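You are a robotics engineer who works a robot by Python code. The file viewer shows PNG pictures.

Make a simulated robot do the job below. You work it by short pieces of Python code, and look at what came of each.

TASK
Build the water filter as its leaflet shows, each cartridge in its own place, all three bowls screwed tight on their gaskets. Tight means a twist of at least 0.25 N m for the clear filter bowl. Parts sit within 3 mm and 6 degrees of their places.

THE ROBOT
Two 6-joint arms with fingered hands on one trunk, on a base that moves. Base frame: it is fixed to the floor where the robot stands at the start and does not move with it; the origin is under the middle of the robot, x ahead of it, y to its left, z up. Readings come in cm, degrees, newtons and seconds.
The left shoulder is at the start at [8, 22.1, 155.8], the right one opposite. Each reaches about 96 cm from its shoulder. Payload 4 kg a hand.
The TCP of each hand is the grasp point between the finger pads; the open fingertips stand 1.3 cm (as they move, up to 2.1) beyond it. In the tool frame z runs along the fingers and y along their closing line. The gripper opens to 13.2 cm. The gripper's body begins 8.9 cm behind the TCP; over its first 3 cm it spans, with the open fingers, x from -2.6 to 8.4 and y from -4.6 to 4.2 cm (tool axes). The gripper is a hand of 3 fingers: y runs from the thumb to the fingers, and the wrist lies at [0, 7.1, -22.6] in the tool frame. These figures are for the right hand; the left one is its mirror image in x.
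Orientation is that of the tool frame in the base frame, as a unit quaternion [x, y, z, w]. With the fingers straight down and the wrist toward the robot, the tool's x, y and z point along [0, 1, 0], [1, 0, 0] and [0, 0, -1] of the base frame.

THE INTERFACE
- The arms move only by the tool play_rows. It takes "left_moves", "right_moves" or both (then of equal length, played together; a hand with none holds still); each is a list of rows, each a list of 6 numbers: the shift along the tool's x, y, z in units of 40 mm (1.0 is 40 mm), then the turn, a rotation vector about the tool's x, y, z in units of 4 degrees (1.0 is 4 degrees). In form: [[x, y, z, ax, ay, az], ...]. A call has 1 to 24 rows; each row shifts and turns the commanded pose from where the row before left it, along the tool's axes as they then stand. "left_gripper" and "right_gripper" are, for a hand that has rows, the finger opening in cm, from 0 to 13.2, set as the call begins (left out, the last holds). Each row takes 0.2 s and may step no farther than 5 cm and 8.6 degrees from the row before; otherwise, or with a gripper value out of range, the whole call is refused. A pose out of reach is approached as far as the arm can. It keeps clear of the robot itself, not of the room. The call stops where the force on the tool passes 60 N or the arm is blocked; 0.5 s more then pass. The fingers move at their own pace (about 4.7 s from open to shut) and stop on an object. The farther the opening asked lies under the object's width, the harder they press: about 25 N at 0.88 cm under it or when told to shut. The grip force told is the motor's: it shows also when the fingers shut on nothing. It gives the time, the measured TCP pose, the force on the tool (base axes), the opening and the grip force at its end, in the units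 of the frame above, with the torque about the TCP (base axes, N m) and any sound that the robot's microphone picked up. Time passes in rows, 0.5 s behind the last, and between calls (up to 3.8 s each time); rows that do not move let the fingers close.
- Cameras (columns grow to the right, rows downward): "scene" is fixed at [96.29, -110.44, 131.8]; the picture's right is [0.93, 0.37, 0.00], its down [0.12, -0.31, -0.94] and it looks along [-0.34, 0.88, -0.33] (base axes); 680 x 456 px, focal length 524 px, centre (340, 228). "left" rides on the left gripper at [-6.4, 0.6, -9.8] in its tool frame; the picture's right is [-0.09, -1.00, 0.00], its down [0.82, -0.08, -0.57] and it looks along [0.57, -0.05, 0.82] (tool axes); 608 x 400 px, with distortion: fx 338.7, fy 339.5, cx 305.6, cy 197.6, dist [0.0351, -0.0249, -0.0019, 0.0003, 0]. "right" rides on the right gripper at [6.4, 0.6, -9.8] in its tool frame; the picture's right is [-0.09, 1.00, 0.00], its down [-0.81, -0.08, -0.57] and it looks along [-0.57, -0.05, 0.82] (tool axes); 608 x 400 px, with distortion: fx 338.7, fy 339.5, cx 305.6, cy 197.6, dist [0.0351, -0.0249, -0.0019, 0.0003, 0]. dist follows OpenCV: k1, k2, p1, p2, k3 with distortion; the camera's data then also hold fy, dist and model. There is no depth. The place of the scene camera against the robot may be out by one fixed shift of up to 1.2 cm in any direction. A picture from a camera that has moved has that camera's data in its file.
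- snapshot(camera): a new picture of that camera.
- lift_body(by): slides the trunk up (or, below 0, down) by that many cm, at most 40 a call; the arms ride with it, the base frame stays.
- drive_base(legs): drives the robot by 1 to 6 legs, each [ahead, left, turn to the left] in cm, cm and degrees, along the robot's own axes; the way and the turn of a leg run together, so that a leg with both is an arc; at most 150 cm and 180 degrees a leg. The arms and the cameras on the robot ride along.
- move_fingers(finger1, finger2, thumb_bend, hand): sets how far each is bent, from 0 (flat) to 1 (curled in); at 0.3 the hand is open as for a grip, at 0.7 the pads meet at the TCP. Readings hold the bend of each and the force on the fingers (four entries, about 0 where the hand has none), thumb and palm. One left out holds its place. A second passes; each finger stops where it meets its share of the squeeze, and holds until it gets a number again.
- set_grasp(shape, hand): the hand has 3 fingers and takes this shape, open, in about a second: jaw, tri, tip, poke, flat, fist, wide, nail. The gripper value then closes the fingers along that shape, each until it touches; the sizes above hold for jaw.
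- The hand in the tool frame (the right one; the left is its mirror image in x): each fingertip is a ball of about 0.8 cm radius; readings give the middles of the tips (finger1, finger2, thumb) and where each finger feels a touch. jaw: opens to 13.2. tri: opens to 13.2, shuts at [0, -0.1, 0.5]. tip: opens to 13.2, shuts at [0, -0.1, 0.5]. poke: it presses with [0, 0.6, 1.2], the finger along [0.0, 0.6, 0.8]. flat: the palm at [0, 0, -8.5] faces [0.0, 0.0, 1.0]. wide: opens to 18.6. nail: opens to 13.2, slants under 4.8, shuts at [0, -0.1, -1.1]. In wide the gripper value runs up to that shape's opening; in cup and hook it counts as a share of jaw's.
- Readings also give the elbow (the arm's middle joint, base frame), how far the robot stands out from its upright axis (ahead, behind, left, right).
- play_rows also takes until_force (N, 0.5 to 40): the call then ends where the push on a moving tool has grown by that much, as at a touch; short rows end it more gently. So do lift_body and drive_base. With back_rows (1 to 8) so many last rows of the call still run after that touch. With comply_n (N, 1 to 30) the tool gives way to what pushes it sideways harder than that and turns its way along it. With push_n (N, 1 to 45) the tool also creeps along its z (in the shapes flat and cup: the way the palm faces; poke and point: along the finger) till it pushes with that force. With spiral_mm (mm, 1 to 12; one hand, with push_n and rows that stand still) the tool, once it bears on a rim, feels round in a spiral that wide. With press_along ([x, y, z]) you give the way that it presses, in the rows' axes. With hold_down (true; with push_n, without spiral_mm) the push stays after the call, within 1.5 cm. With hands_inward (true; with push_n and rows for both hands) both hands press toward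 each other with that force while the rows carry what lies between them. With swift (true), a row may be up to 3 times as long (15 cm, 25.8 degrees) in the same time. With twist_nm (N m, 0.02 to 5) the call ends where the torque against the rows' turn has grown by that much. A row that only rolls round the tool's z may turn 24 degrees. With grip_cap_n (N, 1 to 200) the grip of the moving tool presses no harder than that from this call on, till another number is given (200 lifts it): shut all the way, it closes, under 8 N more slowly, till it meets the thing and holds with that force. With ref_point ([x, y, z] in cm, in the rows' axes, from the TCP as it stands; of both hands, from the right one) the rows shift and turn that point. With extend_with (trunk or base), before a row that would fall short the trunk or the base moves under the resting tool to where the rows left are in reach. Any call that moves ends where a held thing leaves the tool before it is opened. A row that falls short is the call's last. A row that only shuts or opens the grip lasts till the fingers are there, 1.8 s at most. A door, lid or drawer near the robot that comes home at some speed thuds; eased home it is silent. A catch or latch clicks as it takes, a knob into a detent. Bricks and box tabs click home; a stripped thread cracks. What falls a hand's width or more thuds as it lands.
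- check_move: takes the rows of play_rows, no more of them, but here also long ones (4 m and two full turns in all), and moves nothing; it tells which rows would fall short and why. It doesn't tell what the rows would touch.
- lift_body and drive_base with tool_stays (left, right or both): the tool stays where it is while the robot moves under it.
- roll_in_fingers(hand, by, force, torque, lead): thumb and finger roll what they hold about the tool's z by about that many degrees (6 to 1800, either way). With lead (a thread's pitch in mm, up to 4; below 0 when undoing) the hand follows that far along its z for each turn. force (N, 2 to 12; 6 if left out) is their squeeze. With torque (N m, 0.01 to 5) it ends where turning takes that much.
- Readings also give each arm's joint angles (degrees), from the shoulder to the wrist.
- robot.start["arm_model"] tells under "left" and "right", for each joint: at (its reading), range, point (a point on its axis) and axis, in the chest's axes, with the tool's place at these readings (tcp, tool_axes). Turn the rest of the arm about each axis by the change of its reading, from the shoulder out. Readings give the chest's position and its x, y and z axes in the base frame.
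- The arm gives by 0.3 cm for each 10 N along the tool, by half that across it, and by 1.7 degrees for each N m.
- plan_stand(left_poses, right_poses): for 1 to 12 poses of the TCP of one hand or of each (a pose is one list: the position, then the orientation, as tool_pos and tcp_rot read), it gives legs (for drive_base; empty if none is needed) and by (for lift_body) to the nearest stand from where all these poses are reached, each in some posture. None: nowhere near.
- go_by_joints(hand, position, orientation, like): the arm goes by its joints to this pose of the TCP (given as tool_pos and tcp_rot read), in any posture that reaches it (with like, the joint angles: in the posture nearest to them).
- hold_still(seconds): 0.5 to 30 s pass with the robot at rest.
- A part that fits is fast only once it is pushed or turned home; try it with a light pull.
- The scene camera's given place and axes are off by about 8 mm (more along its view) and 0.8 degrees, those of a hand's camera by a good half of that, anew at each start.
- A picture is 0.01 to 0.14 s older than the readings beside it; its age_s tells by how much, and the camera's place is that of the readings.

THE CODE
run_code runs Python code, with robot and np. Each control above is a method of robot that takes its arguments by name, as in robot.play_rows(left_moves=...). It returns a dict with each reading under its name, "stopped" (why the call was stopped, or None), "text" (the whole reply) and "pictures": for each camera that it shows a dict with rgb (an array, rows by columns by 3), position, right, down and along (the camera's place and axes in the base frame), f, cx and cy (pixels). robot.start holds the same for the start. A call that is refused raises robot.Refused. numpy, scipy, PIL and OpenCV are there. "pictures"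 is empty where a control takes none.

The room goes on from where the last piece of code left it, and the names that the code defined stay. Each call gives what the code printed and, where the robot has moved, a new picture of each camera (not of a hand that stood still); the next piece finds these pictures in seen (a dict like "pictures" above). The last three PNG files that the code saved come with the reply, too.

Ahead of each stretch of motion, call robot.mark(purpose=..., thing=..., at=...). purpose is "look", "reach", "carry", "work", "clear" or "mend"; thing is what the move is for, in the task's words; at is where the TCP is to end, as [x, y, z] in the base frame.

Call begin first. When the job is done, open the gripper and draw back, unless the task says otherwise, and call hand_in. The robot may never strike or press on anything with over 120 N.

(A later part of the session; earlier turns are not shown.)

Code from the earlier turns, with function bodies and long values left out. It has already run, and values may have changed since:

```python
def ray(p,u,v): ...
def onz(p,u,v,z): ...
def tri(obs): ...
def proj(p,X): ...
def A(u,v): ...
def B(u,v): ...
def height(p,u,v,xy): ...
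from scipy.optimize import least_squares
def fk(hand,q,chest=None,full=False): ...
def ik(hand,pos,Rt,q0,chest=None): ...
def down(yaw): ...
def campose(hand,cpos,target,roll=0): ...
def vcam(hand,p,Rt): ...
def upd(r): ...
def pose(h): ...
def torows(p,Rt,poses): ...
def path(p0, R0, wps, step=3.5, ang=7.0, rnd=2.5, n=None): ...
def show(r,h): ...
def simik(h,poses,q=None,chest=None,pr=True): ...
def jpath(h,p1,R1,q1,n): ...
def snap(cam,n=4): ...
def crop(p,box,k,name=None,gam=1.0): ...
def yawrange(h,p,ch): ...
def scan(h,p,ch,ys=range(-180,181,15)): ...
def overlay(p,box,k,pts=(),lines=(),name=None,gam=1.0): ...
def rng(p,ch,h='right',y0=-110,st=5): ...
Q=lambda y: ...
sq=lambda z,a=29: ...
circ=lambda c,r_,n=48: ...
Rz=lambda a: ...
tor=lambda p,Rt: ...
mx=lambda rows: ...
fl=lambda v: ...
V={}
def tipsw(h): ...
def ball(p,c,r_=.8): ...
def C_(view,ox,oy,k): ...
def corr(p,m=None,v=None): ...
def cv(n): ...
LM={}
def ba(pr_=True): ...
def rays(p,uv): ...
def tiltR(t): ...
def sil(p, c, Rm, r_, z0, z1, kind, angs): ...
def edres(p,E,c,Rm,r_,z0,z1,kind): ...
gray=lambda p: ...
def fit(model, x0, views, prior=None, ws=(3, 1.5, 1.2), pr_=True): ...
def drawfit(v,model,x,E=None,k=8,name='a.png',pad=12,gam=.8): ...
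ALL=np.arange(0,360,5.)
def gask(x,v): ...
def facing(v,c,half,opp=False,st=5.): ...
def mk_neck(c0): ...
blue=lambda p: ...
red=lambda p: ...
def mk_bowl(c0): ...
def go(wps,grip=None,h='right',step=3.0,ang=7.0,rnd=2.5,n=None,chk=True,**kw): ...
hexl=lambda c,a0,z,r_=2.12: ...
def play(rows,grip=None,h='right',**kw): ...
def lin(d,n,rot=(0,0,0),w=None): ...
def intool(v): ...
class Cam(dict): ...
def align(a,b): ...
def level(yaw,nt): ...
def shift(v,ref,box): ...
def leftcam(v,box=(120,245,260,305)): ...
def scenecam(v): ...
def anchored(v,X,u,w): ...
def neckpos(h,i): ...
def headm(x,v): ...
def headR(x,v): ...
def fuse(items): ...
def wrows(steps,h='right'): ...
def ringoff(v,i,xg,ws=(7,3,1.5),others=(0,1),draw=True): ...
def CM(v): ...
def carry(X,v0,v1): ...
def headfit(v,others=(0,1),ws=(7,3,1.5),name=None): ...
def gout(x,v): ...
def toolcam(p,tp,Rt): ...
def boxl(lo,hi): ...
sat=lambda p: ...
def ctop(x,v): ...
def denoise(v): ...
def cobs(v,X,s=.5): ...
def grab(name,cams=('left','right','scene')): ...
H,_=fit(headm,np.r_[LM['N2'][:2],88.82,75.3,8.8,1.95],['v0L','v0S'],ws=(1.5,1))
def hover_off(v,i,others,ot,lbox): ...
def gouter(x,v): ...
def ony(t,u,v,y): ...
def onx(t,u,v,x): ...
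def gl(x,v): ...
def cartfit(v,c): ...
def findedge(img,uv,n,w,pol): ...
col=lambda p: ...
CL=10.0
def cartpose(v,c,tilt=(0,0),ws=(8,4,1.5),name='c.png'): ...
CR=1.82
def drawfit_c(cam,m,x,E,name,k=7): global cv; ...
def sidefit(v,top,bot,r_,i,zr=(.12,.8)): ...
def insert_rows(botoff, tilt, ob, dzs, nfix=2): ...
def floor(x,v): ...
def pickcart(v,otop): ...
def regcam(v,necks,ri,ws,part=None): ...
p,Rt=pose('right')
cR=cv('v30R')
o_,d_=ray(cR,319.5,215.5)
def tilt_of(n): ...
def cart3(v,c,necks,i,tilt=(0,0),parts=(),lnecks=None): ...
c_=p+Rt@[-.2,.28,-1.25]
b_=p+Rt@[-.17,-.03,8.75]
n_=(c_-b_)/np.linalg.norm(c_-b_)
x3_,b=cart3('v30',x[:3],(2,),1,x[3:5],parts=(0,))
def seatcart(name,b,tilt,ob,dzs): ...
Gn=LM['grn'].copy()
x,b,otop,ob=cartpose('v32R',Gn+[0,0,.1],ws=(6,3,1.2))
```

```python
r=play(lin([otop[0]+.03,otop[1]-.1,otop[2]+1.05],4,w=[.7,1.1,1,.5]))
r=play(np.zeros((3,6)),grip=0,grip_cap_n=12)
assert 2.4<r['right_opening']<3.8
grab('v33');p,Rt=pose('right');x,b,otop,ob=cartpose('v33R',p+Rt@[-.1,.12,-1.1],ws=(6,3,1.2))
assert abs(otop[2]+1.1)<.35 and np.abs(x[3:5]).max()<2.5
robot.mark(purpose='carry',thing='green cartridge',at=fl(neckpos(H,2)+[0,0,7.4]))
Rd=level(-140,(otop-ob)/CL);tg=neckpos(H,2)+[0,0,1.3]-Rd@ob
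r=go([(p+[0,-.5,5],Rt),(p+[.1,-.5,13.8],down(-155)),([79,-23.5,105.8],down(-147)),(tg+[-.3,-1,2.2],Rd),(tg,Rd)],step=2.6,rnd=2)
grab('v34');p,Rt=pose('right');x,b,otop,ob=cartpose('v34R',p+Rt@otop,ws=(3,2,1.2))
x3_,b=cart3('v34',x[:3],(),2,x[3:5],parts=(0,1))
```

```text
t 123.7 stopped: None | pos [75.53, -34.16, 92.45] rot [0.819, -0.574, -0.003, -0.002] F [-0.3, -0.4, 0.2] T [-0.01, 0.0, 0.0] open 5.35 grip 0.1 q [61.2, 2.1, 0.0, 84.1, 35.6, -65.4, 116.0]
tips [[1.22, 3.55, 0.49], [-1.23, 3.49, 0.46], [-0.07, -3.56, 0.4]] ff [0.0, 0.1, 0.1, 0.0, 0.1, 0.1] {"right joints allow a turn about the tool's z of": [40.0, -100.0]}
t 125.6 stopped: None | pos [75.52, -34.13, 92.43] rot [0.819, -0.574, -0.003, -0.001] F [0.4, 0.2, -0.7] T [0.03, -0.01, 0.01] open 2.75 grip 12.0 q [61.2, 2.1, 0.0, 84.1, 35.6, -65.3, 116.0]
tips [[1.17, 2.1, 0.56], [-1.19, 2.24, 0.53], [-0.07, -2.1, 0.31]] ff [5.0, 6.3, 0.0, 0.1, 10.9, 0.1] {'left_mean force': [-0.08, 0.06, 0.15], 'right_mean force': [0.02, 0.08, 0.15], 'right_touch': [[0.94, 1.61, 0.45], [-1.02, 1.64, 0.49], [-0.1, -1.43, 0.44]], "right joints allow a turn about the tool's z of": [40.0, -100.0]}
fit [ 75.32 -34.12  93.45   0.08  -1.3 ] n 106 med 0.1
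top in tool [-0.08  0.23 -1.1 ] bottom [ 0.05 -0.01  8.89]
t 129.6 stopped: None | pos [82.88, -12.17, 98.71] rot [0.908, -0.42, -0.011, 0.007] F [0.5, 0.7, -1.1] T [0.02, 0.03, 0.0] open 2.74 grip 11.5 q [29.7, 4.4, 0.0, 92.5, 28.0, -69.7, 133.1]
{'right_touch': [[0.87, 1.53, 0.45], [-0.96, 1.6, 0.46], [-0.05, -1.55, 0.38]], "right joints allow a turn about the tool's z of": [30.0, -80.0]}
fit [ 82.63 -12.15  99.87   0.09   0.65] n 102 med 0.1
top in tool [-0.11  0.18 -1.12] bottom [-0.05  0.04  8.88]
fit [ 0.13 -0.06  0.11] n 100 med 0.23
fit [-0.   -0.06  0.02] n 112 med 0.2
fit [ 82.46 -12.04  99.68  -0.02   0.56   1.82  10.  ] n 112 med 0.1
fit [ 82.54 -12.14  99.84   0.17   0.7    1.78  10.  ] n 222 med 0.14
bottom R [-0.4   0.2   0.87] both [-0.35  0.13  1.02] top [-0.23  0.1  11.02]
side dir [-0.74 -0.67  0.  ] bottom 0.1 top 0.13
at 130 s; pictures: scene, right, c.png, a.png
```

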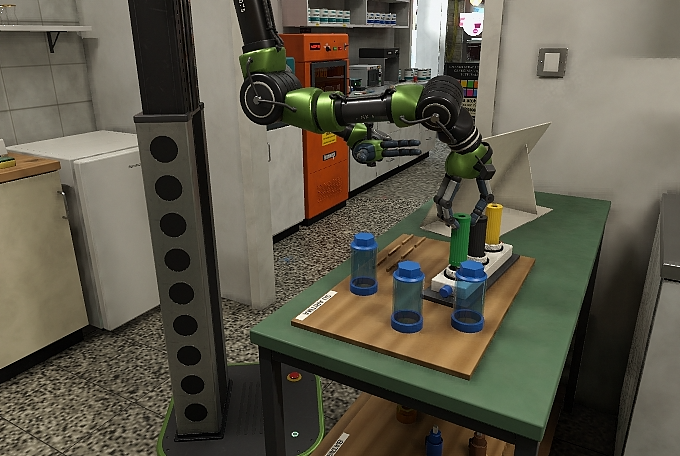

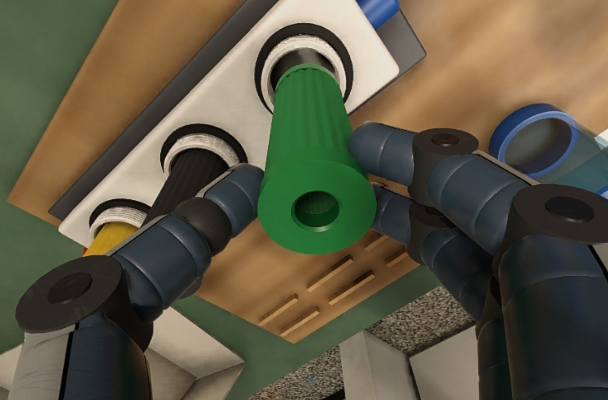

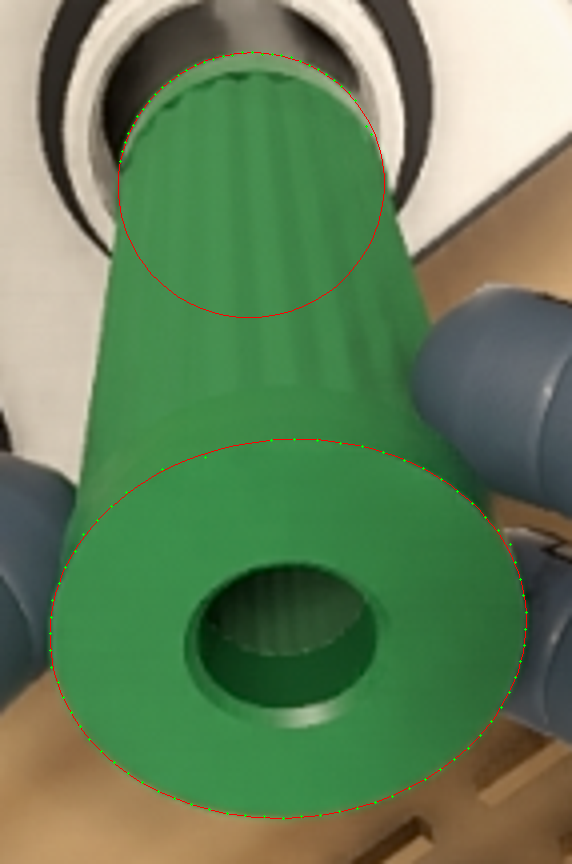

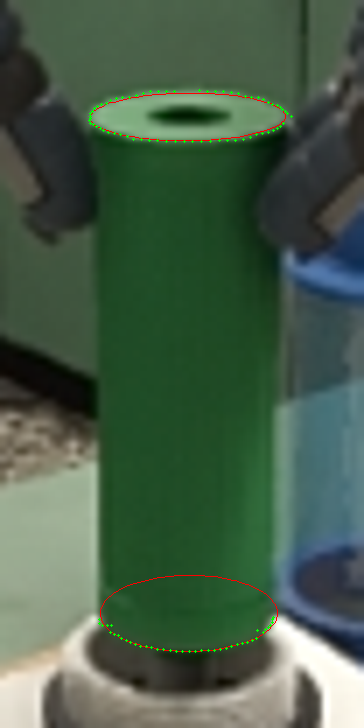

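```python
s,sb,st_=sidefit('v34S',x3_[:3],b+neckpos(H,2),1.72,2,zr=(.15,.75));print(b@s)
assert abs(sb-b@s)<.2
bb=np.array([-.31,.14,1.0])
seatcart('green cartridge',bb,[.1,.6],ob,[.15,.3,.4,.4,.45,.45,.35,.25,.2,.15])
grab('v35')
crop(V['v35L'],(130,110,360,280),5,'b.png',.8)
def hexfit(v,c,a0=None,tilt=(0,0),prior=(9,9,9),name=None,ws=(6,3,1.5),rh=2.1):
    p=cv(v) if isinstance(v,str) else v;img=col(p);Rm=tiltR(tilt)
    def verts(x): return x[:3]+hexl([0,0],x[3],0,rh)@Rm.T
    def samp(x):
        P=verts(x);out=[]
        for k in range(6):
            t=np.linspace(.12,.88,12)[:,None];uv=proj(p,P[k]+(P[k+1]-P[k])*t);d=uv[-1]-uv[0];n=np.array([d[1],-d[0]])/np.linalg.norm(d);out.append((uv,np.tile(n,(12,1))))
        return out
    best=None
    for a in ([a0] if a0 is not None else range(0,60,6)):
        x=np.r_[c,a].astype(float)
        for w in ws:
            E=[findedge(img,uv,n,w,0) for uv,n in samp(x)]
            f=lambda x:np.concatenate([((e-uv[5])@n[0]) for e,(uv,n) in zip(E,samp(x))]+[(x[:3]-c)/np.array(prior)])
            s=least_squares(f,x,loss='cauchy',f_scale=.5);x=s.x
        sc=(np.abs(s.fun)<.5).sum()
        if best is None or sc>best[0]: best=(sc,x)
    x=best[1];print('hex',x,'inliers',best[0])
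    if name:
        uv=proj(p,verts(x));box=(int(uv[:,0].min()-25),int(uv[:,1].min()-25),int(uv[:,0].max()+25),int(uv[:,1].max()+25));overlay(p,box,4,[],[verts(x)],name)
    return x
HX={'A':hexfit('v28R',LM['A'],prior=(.2,.2,.1)),'B':hexfit('v32R',LM['B'],prior=(.2,.2,.1),name='a.png'),'C':hexfit('v7R',LM['C'],prior=(.2,.2,.1),name='c.png')}
```

```text
side dir [ 0.99  0.14 -0.  ] bottom -0.22 top -0.24
-0.3255607310200376
t 132.3 stopped: stopped in row 10 (right hand): the force on the tool changed by as much as was asked; the commanded pose now lies on the row's line, as far along as the tool got | pos [83.09, -12.26, 96.22] rot [0.908, -0.419, -0.007, 0.008] F [-0.2, -0.6, 1.6] T [0.03, 0.01, 0.0] open 2.74 grip 11.8 q [29.7, 4.6, 0.0, 88.0, 28.8, -65.3, 130.5]
tips [[1.25, 1.92, 0.58], [-1.19, 2.24, 0.53], [-0.04, -2.16, 0.34]] ff [5.0, 6.6, 0.1, 0.0, 11.0, 0.0] {'right_touch': [[0.91, 1.44, 0.44], [-1.02, 1.57, 0.45], [-0.08, -1.67, 0.36]], "right joints allow a turn about the tool's z of": [30.0, -90.0], 'stopped in row 10 (right hand)': "the force on the tool changed by as much as was asked; the commanded pose now lies on the row's line, as far along as the tool got"}
depth 1.527000257469453
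t 133.1 stopped: None | pos [82.92, -12.28, 96.18] rot [0.907, -0.421, -0.006, 0.007] F [0.0, -1.1, 5.4] T [0.0, -0.01, 0.01] open 2.74 grip 12.1 q [29.6, 4.6, 0.0, 87.8, 28.8, -65.0, 130.5]
tips [[1.25, 1.92, 0.58], [-1.19, 2.24, 0.53], [-0.04, -2.16, 0.34]] ff [5.6, 7.0, 0.0, 0.0, 11.0, 0.0] {'right_touch': [[0.86, 1.56, 0.47], [-1.07, 1.64, 0.51], [-0.12, -1.58, 0.45]], "right joints allow a turn about the tool's z of": [30.0, -90.0]}
t 136.4 stopped: None | pos [82.61, -12.67, 100.61] rot [0.908, -0.42, -0.007, 0.007] F [-0.7, -1.1, 0.2] T [-0.05, 0.01, -0.01] open 5.31 grip 0.0 q [30.2, 4.1, 0.0, 95.7, 27.7, -71.9, 133.7]
tips [[1.24, 3.51, 0.57], [-1.18, 3.38, 0.45], [-0.04, -3.61, 0.39]] ff [0.1, 0.1, 0.1, 0.0, 0.0, 0.0] {"right joints allow a turn about the tool's z of": [30.0, -70.0]}
hex [ 64.46 -17.76  95.39   4.64] inliers 64
hex [ 76.49 -28.47  95.24  -8.41] inliers 69
hex [ 86.7  -24.48  95.24  -8.53] inliers 50
at 136 s; pictures: scene, right, b.png, a.png, c.png
```

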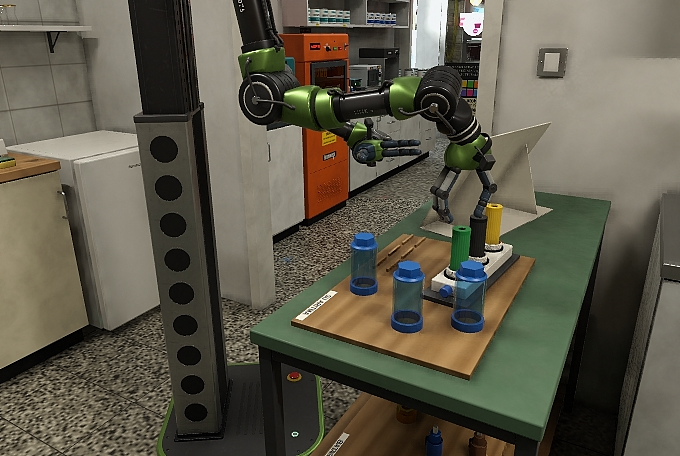

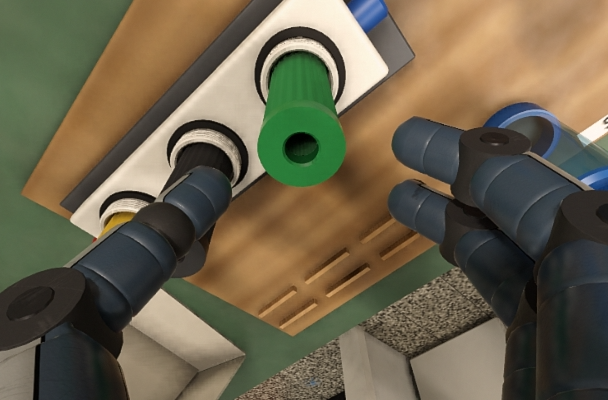

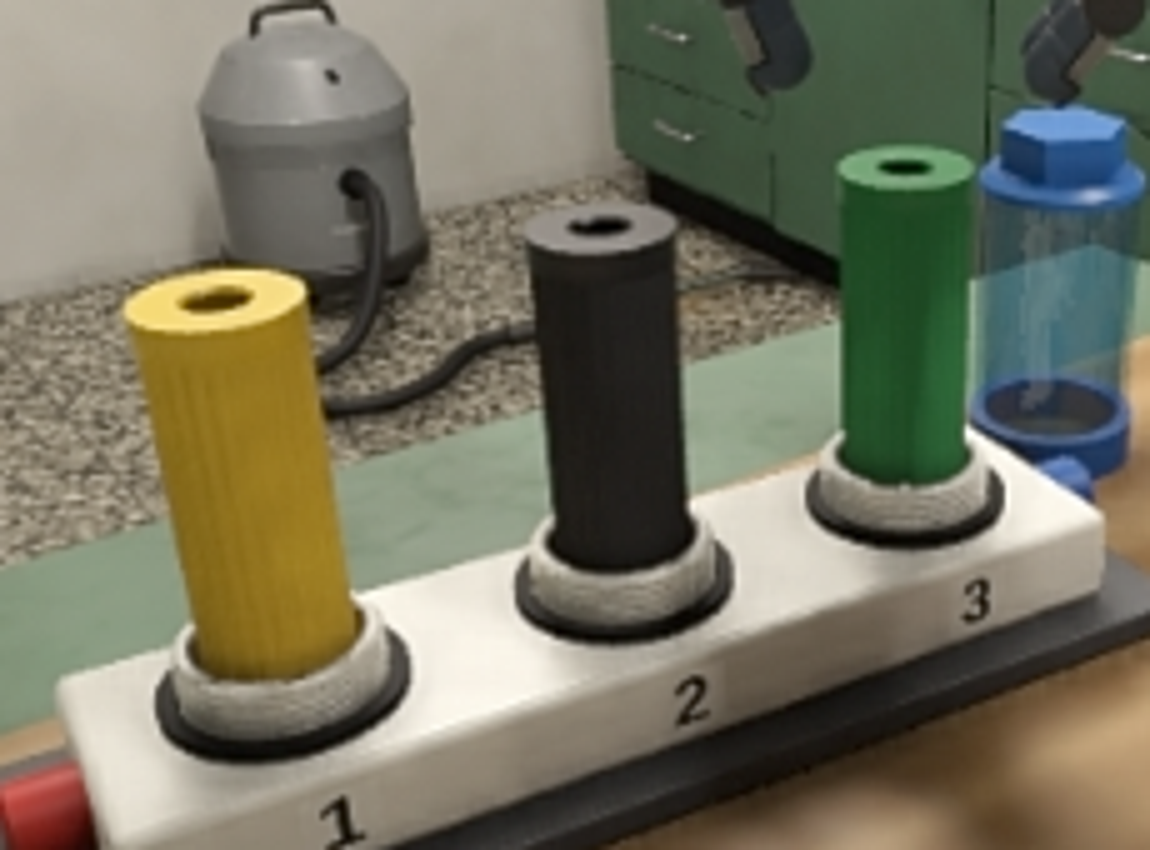

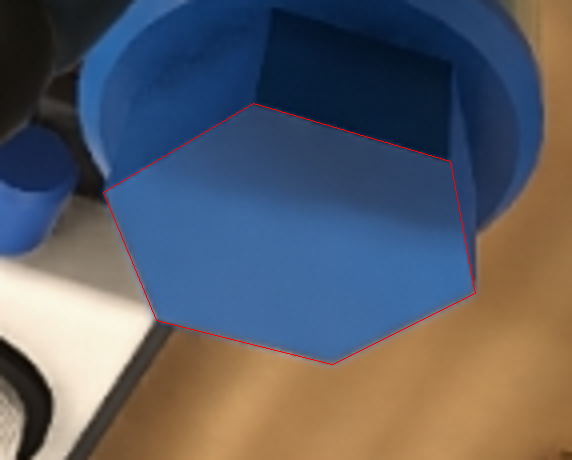

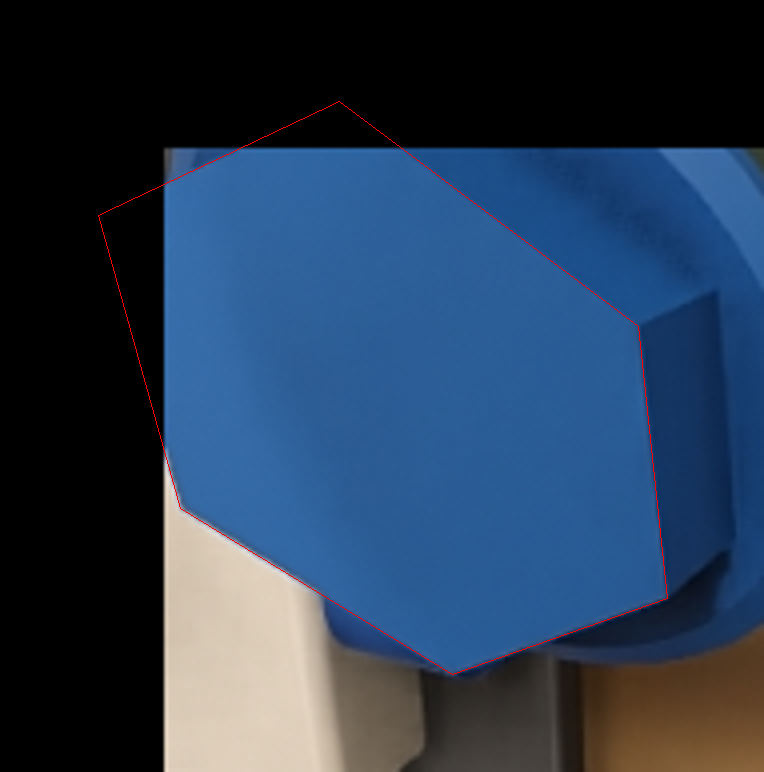

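```python
Cc=np.array([86.69,-24.47,95.17])
robot.mark(purpose='reach',thing='clear filter bowl',at=fl(Cc))
r=go([(Cc+[-.6,2,5.6],down(-104)),(Cc+[0,0,2.4],down(-98.5))],step=2.6,grip=5.2)
grab('v36')
hx=hexfit('v36R',Cc,-8.5,prior=(9,9,9),name='a.png',rh=2.12);p,Rt=pose('right');print(Rt.T@(hx[:3]-p))
BL=12.0
def bowlm(x,v,c0):
    Rm=tiltR(x[3:5]);return [(x[:3],Rm,2.86,-BL,-BL,'out',facing(v,c0,70,st=3.),0,col)]
overlay(cv('v36R'),(200,10,420,240),5,[],[hexl(hx,hx[3],hx[2]),hexl(hx,hx[3],hx[2]-1.45),circ(hx[:3]-[0,0,1.45],2.35),circ(hx[:3]-[0,0,1.85],2.73),circ(hx[:3]-[0,0,12],2.86),circ(hx[:3]-[0,0,10.45],2.86)],'b.png')
```

```text
t 138.7 stopped: None | pos [86.74, -24.4, 97.52] rot [0.997, -0.075, 0.004, -0.003] F [0.9, -1.0, 0.6] T [-0.01, 0.03, -0.01] open 5.21 grip 0.1 q [45.9, 21.7, 0.0, 66.7, 39.7, -95.4, 80.3]
{"right joints allow a turn about the tool's z of": [80.0, -50.0]}
hex [ 86.63 -24.41  95.2   -8.59] inliers 73
[-0.17 -0.05  2.33]
at 139 s; pictures: scene, right, a.png, b.png
```

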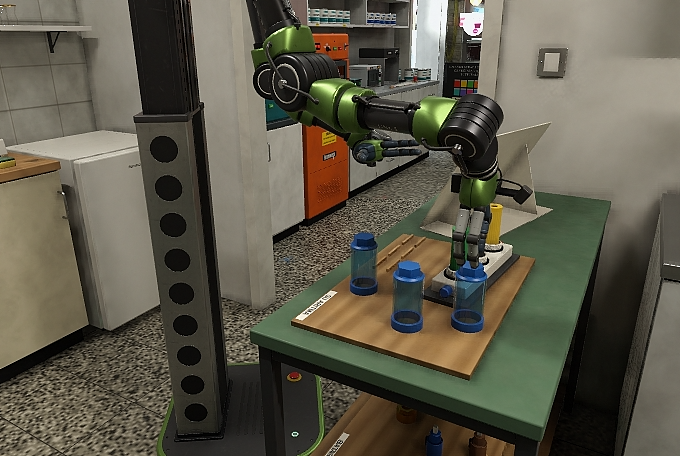

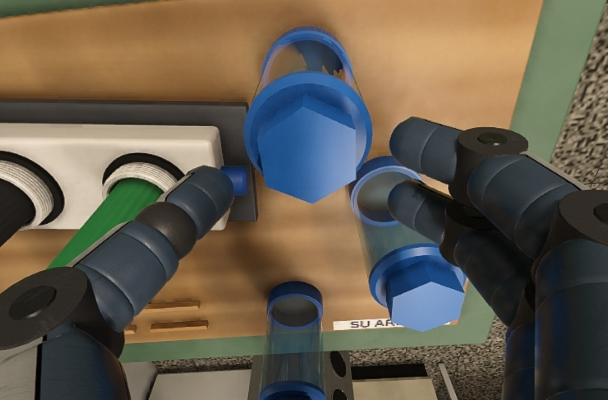

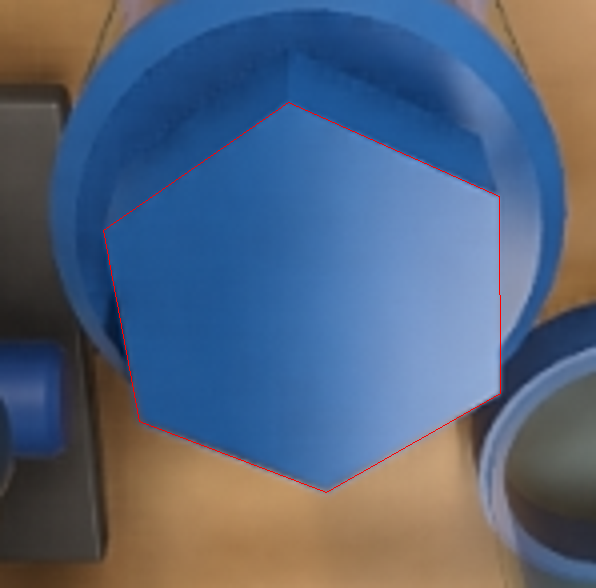

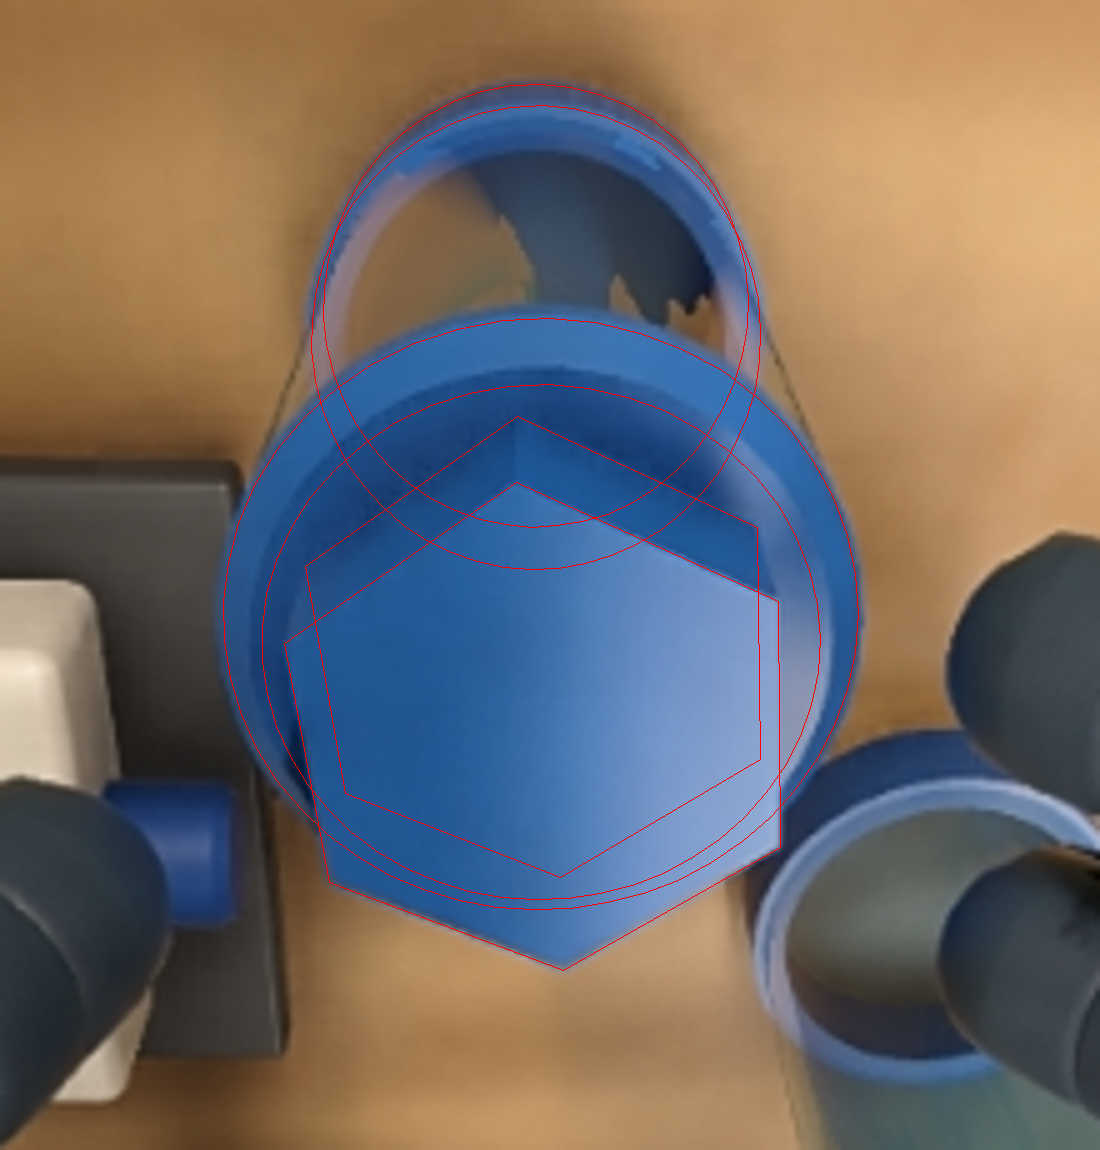

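```python
o=Rt.T@(hx[:3]-p)
r=play(lin(o-[-.06,0,-.1],4,w=[.8,1.1,.9,.4]))
r=play(np.zeros((3,6)),grip=0,grip_cap_n=15)
grab('v37')
def bowlpose(v,c,a,tilt=(0,0),ws=(5,2.5,1.2),name='c.png',cam=None):
    p=cv(v) if cam is None else cam;img=col(p);x=np.r_[c,tilt,a].astype(float)
    def hs(x):
        P=x[:3]+hexl([0,0],x[5],0,2.12)@tiltR(x[3:5]).T;out=[]
        for k in range(6):
            t=np.linspace(.12,.88,12)[:,None];uv=proj(p,P[k]+(P[k+1]-P[k])*t);d=uv[-1]-uv[0];n=np.array([d[1],-d[0]])/np.linalg.norm(d);out.append((uv,np.tile(n,(12,1))))
        return out
    an=facing(p,c,60,st=3.)
    cm=lambda x:(x[:3],tiltR(x[3:5]),BR,-BL,-BL,'out')
    for w in ws:
        E=[findedge(img,uv,n,w,0) for uv,n in hs(x)];Eb=findedge(img,*sil(p,*cm(x),an),w,0)
        f=lambda x:np.concatenate([((e-uv[5])@n[0]) for e,(uv,n) in zip(E,hs(x))]+[edres(p,Eb,*cm(x))])
        s=least_squares(f,x,loss='cauchy',f_scale=.5);x=s.x
    Rm=tiltR(x[3:5]);b=x[:3]-BL*Rm[:,2];tp,Rt=V[v]['tool'];sh=p['position']-cv(v)['position']
    ot,ob=Rt.T@(x[:3]-sh-tp),Rt.T@(b-sh-tp);yaw=np.degrees(np.arctan2(Rt[1,1],Rt[0,1]))
    print('bowl',x,'n',len(s.fun),'med',np.median(np.abs(s.fun)).round(2),'| tool top',ot,'bottom',ob,'flat-vs-hand',round((x[5]+30-yaw+30)%60-30,1))
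    if name: overlay(p,(190,10,430,280),3,[],[x[:3]+hexl([0,0],x[5],0,2.12)@Rm.T,b+circ([0,0,0],BR)@Rm.T],name)
    return x,b,ot,ob
BR=2.9
bowlpose('v36R',hx[:3],hx[3],name='b.png')
p,Rt=pose('right');x,b,otop,ob=bowlpose('v37R',p+Rt@[-.06,0,-.1],hx[3])
crop(V['v37L'],(300,90,400,220),7,'a.png',.8)
```

```text
t 141.0 stopped: None | pos [86.67, -24.23, 95.15] rot [0.997, -0.076, 0.004, -0.002] F [-0.2, 0.0, 0.0] T [0.03, 0.0, 0.04] open 5.21 grip 0.0 q [45.7, 22.4, 0.0, 61.7, 39.6, -91.9, 77.8]
tips [[1.2, 3.35, 0.45], [-1.18, 3.38, 0.45], [-0.03, -3.6, 0.41]] ff [0.0, 0.0, 0.1, 0.0, 0.1, 0.0] {"right joints allow a turn about the tool's z of": [80.0, -260.0]}
t 142.8 stopped: None | pos [86.76, -24.28, 95.01] rot [0.997, -0.076, 0.004, -0.002] F [0.2, -0.3, 0.2] T [0.0, -0.02, 0.01] open 3.28 grip 15.3 q [45.7, 22.4, 0.0, 61.5, 39.5, -91.8, 77.6]
tips [[1.23, 2.37, 0.49], [-1.22, 2.46, 0.55], [0.1, -2.34, 0.32]] ff [6.6, 7.0, 0.0, 0.0, 13.9, 0.0] {'left_mean force': [0.09, 0.03, -0.05], 'right_mean force': [0.04, -0.21, 0.16], 'right_touch': [[0.94, 1.93, 0.5], [-1.15, 1.92, 0.45], [-0.04, -1.76, 0.25]], "right joints allow a turn about the tool's z of": [80.0, -260.0]}
bowl [ 86.62 -24.41  95.19   0.02   0.05  -8.59] n 112 med 0.1 | tool top [-0.17 -0.05  2.33] bottom [-0.27  0.02 14.33] flat-vs-hand 0.0
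bowl [ 86.65 -24.42  95.29   0.99  -0.12  -9.22] n 106 med 0.09 | tool top [-0.14  0.11 -0.19] bottom [-0.24 -0.04 11.81] flat-vs-hand -0.5
at 143 s; pictures: scene, right, b.png, c.png, a.png
```

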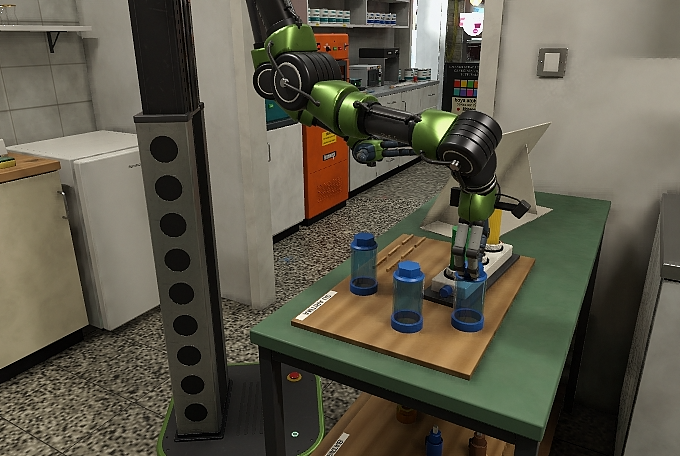

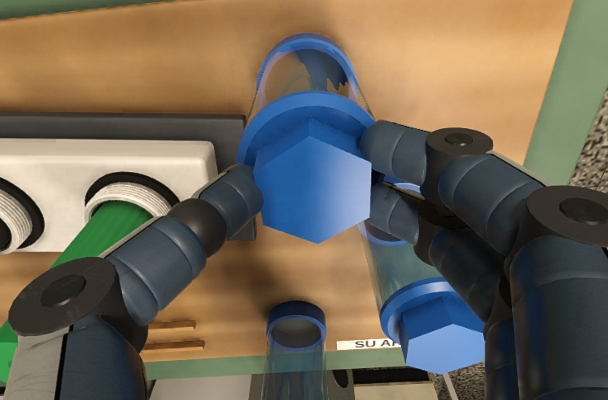

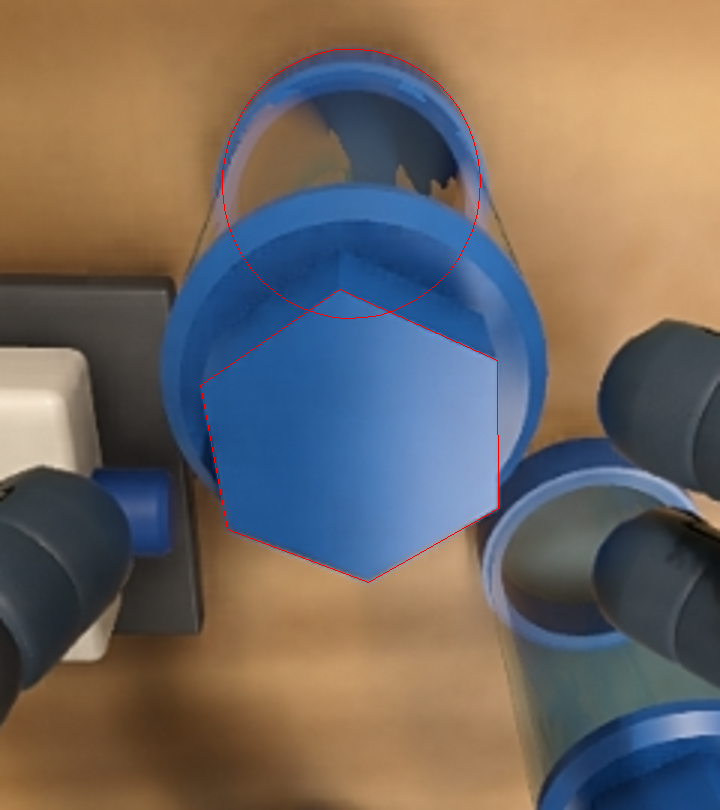

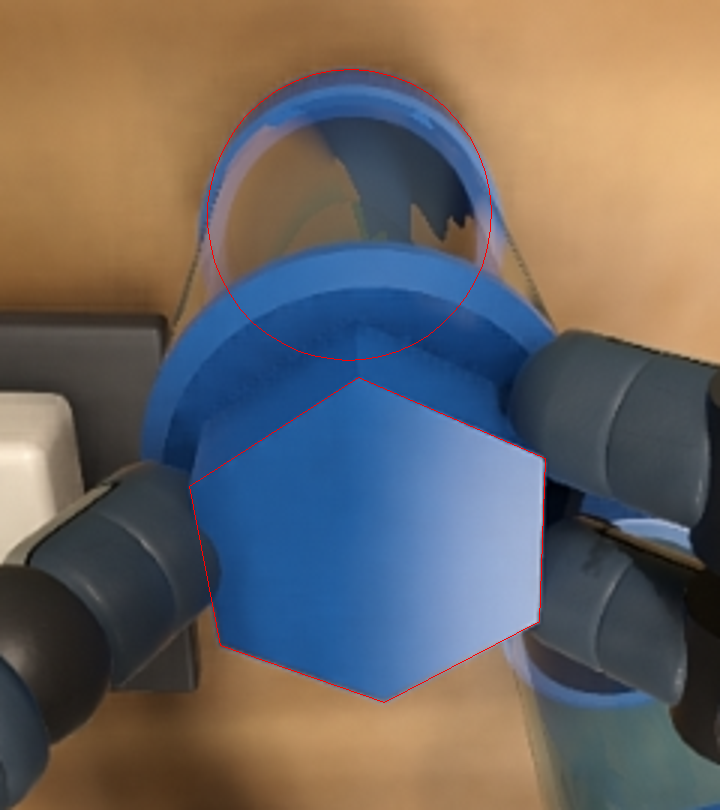

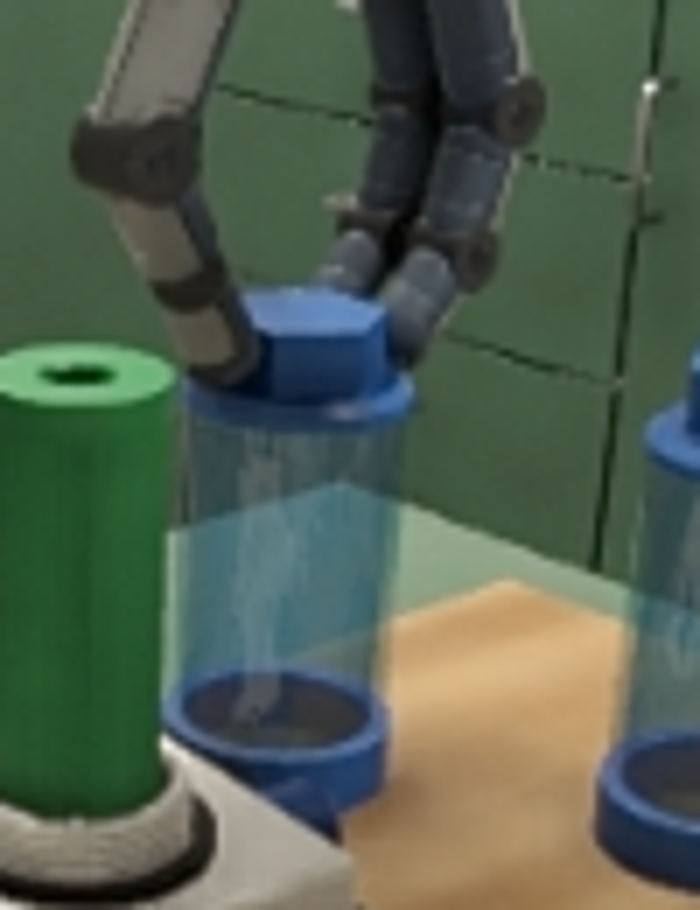

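```python
p,Rt=pose('right');N=neckpos(H,0)
robot.mark(purpose='carry',thing='clear filter bowl',at=fl(N+[0,0,11.6]))
Rd=level(-68,(otop-ob)/BL);tg=N+[0,0,9.5]-Rd@ob
r=go([(p+[0,0,4],Rt),(p+[0,3,16.2],down(-102)),(tg+[0,-4,1.0],down(-74)),(tg,Rd)],step=2.6,rnd=3.5)
grab('v38');p,Rt=pose('right');x,b,otop,ob=bowlpose('v38R',p+Rt@otop,-68-30.5)
print('bottom-neck',b-N)
crop(V['v38L'],(100,0,300,280),4,'a.png',.8)
crop(V['v38S'],(440,130,550,270),8,'b.png',.8)
```

```text
t 147.2 stopped: None | pos [86.78, 5.17, 110.01] rot [0.982, 0.19, 0.003, 0.006] F [-0.1, 0.4, -1.5] T [0.03, -0.01, -0.03] open 3.28 grip 15.3 q [12.4, 26.5, 0.0, 80.4, 41.2, -107.7, 94.6]
{'right_touch': [[0.9, 1.86, 0.52], [-1.1, 1.88, 0.45], [-0.07, -1.74, 0.26]], "right joints allow a turn about the tool's z of": [80.0, -10.0]}
bowl [ 86.89   5.02 110.13   0.09   0.13 -98.51] n 106 med 0.1 | tool top [-0.11  0.11 -0.17] bottom [-0.17 -0.08 11.83] flat-vs-hand -0.4
bottom-neck [-0.3   0.25  9.32]
at 147 s; pictures: scene, right, c.png, a.png, b.png
```

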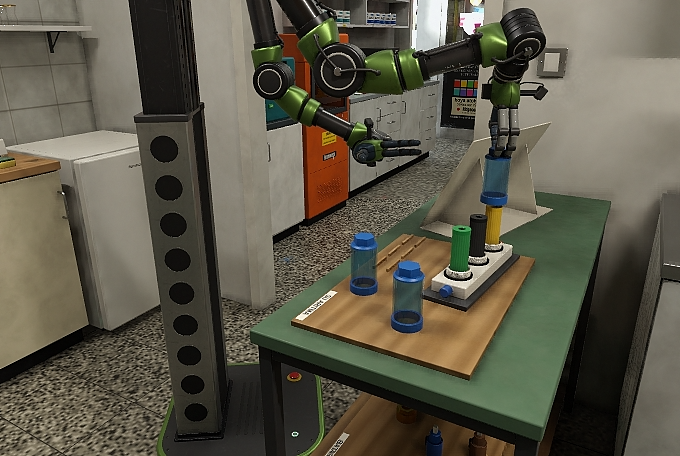

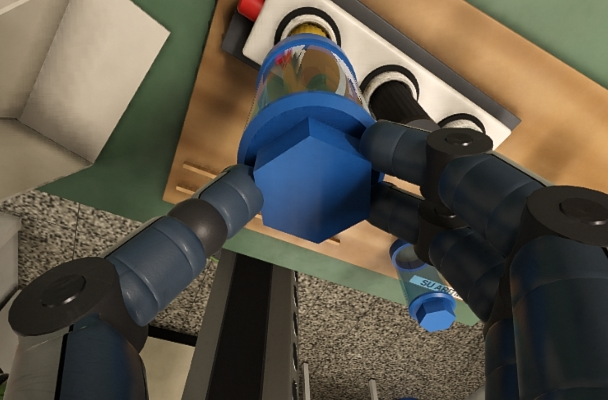

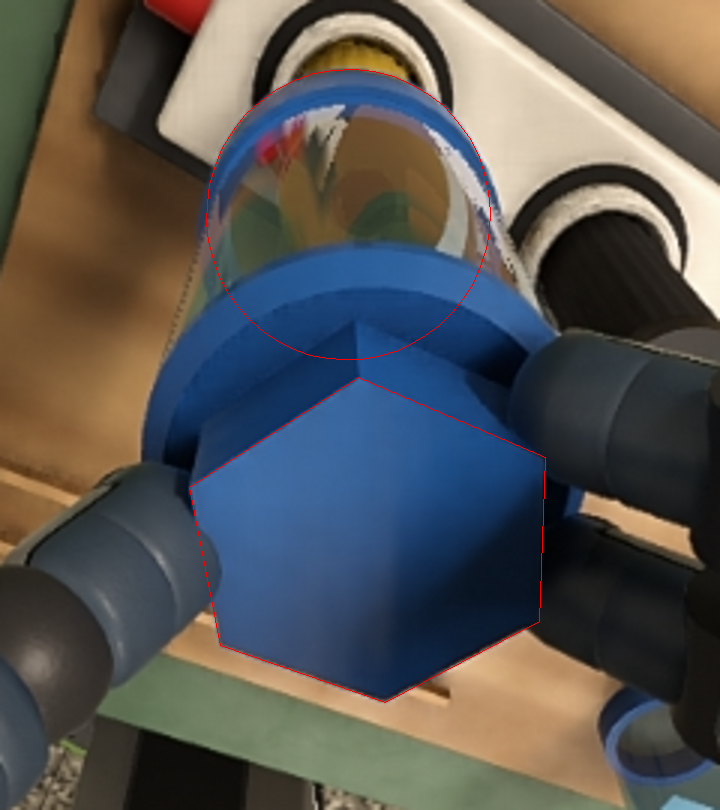

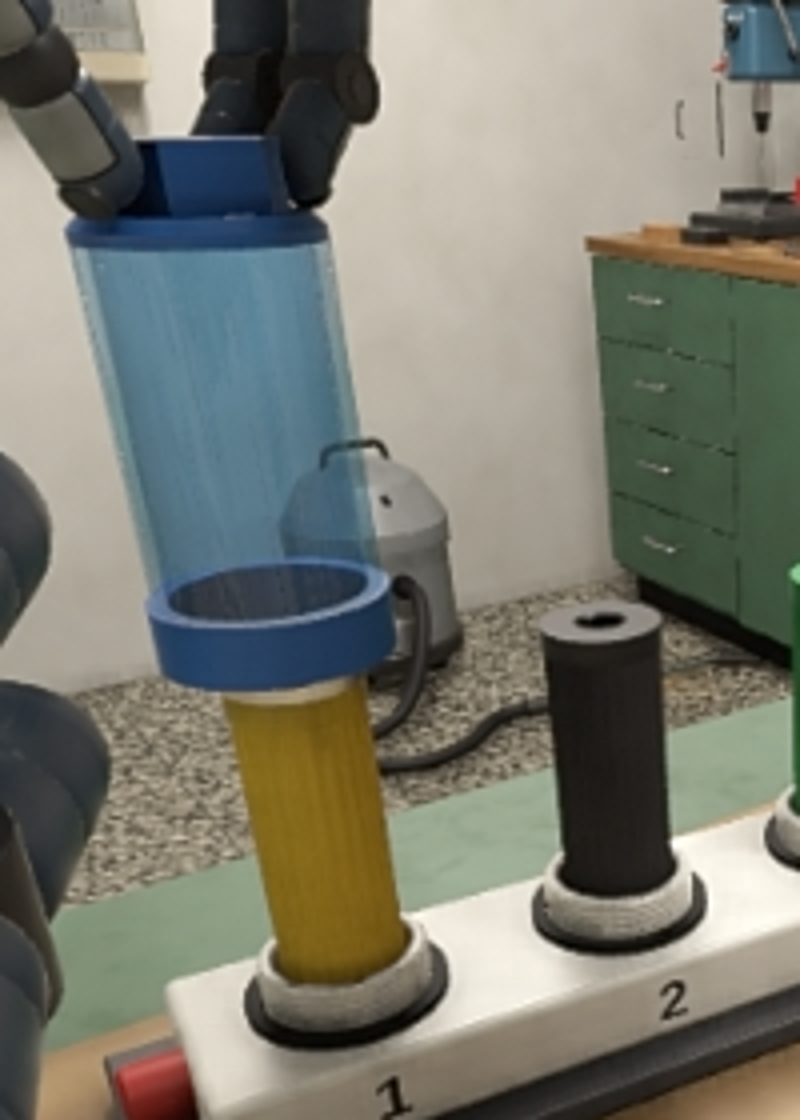

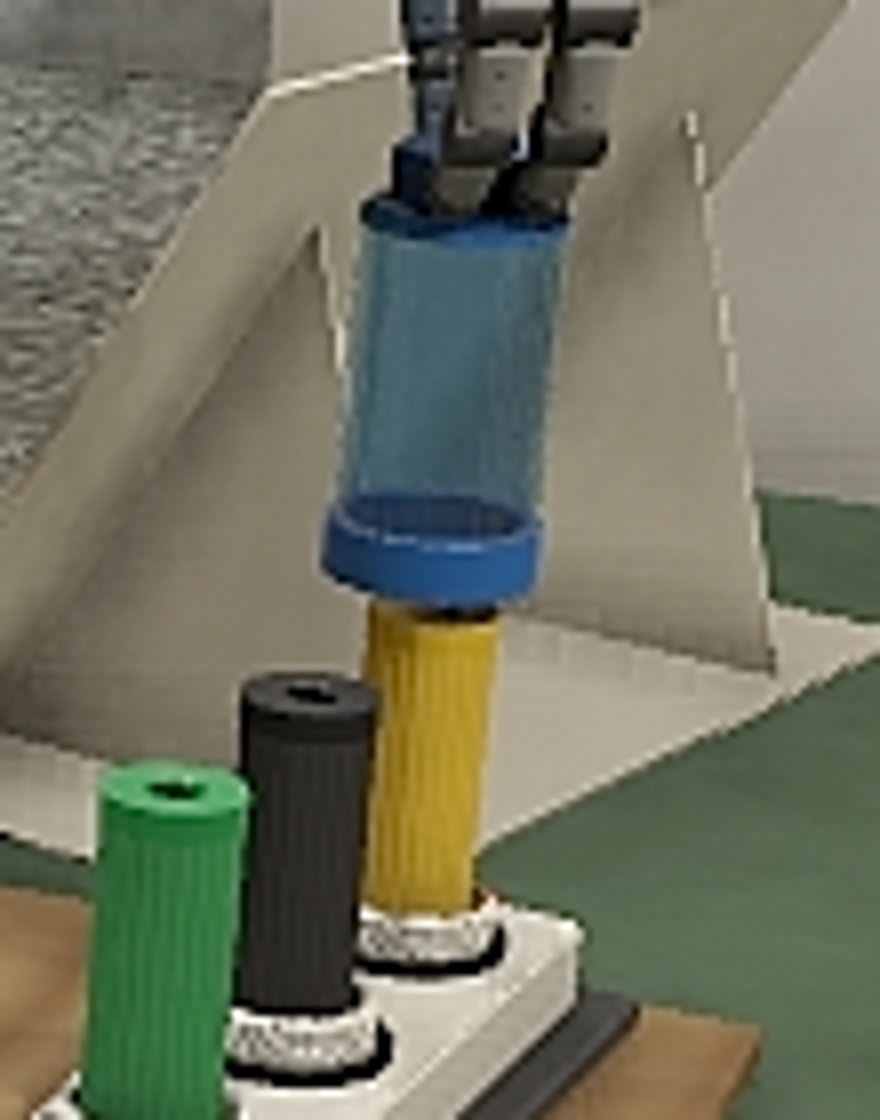

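```python
def slide_rows(boff,tilt,ob,drop,dyaw,n=12):
    p,Rt=pose('right');b0=p+Rt@ob;w=np.ones(n);w[:3]=[.2,.45,.8];w[-2:]=[.7,.35];zs=np.cumsum(w)/w.sum()*drop;ps=[]
    for k,z in enumerate(zs):
        u=min(1,(k+1.4)/2.4);t=(k+1)/n;s=np.clip((t-.2)/.8,0,1);s=s*s*(3-2*s)
        R2=Rz(dyaw*s)@tiltR(-u*np.array(tilt))@Rt;ps.append((b0-np.r_[u*np.array(boff[:2]),z]-R2@ob,R2))
    return torows(p,Rt,ps)
rows=slide_rows([-.27,.27],x[3:5],ob,8.6,38)
t=robot.check_move(right_moves=rows)['text'];print(t[:200]);assert t.startswith('every')
r=play(rows,until_force=5)
grab('v39');p,Rt=pose('right')
def bowl3(v,i,otop,a,necks=(),parts=(0,1,2)):
    p,Rt=V[v+'R']['tool'];N=neckpos(H,i)
    x,b,ot,ob=bowlpose(v+'R',p+Rt@otop,a,name=None)
    cL=regcam(v+'L',necks,1.92,(2,1.2,1),[j for j in parts])
    def m(x,vv):
        Rm=tiltR(x[3:5]);return [(x[:3],Rm,2.88,0,1.55,'out',facing(vv,N,110,st=3.),0,col),(x[:3],Rm,2.75,10.0,10.2,'out',np.r_[facing(vv,N,12,st=2.)+85,facing(vv,N,12,st=2.)-85],0,col)]
    xs,E=fit(m,np.r_[b,x[3:5]],[cL,v+'S'],prior=[.3,.3,.3,1,1],ws=(2.5,1.5,1.2));drawfit_c(cL,m,xs,E,'a.png',6);drawfit(v+'S',m,xs,E,10,'b.png')
    print('bottom-neck: right cam (unregistered)',b-N,'side cams',xs[:3]-N,'tilts',x[3:5],xs[3:5]);return x,xs,ot,ob
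x,xs,otop,ob=bowl3('v39',0,otop,-30-30.5,parts=(1,2))
crop(V['v39R'],(230,0,400,130),7,'c.png',.8)
```

```text
every row is in reach
right fingertips at the last pose, as now bent (base frame): [[90.0, 4.6, 101.1], [88.9, 2.4, 101.1], [85.3, 5.9, 101.2]]
t 151.5 stopped: None | pos [87.24, 4.77, 101.63] rot [0.867, 0.498, 0.004, 0.005] F [0.8, 0.6, -0.8] T [0.03, 0.01, 0.0] open 3.25 grip 14.5 q [10.8, 34.2, 0.0, 53.9, 29.8, -114.4, 51.6]
tips [[1.23, 2.37, 0.49], [-1.26, 2.4, 0.54], [-0.05, -2.38, 0.4]] ff [6.7, 6.9, 0.0, 0.0, 13.8, 0.1] {'right_touch': [[0.97, 1.83, 0.49], [-1.04, 1.88, 0.54], [-0.01, -1.8, 0.38]], "right joints allow a turn about the tool's z of": [120.0, 0.0]}
bowl [ 87.36   4.63 101.77  -0.46  -0.33 -60.54] n 103 med 0.1 | tool top [-0.13  0.1  -0.16] bottom [-0.2   0.06 11.84] flat-vs-hand -0.3
fit [-0.02 -0.14 -0.03] n 77 med 0.16
fit [87.44  4.67 89.92 -0.57 -0.96] n 175 med 0.17
bottom-neck: right cam (unregistered) [ 0.27 -0.26  0.96] side cams [ 0.28 -0.12  1.1 ] tilts [-0.46 -0.33] [-0.57 -0.96]
at 151 s; pictures: scene, right, a.png, b.png, c.png
```

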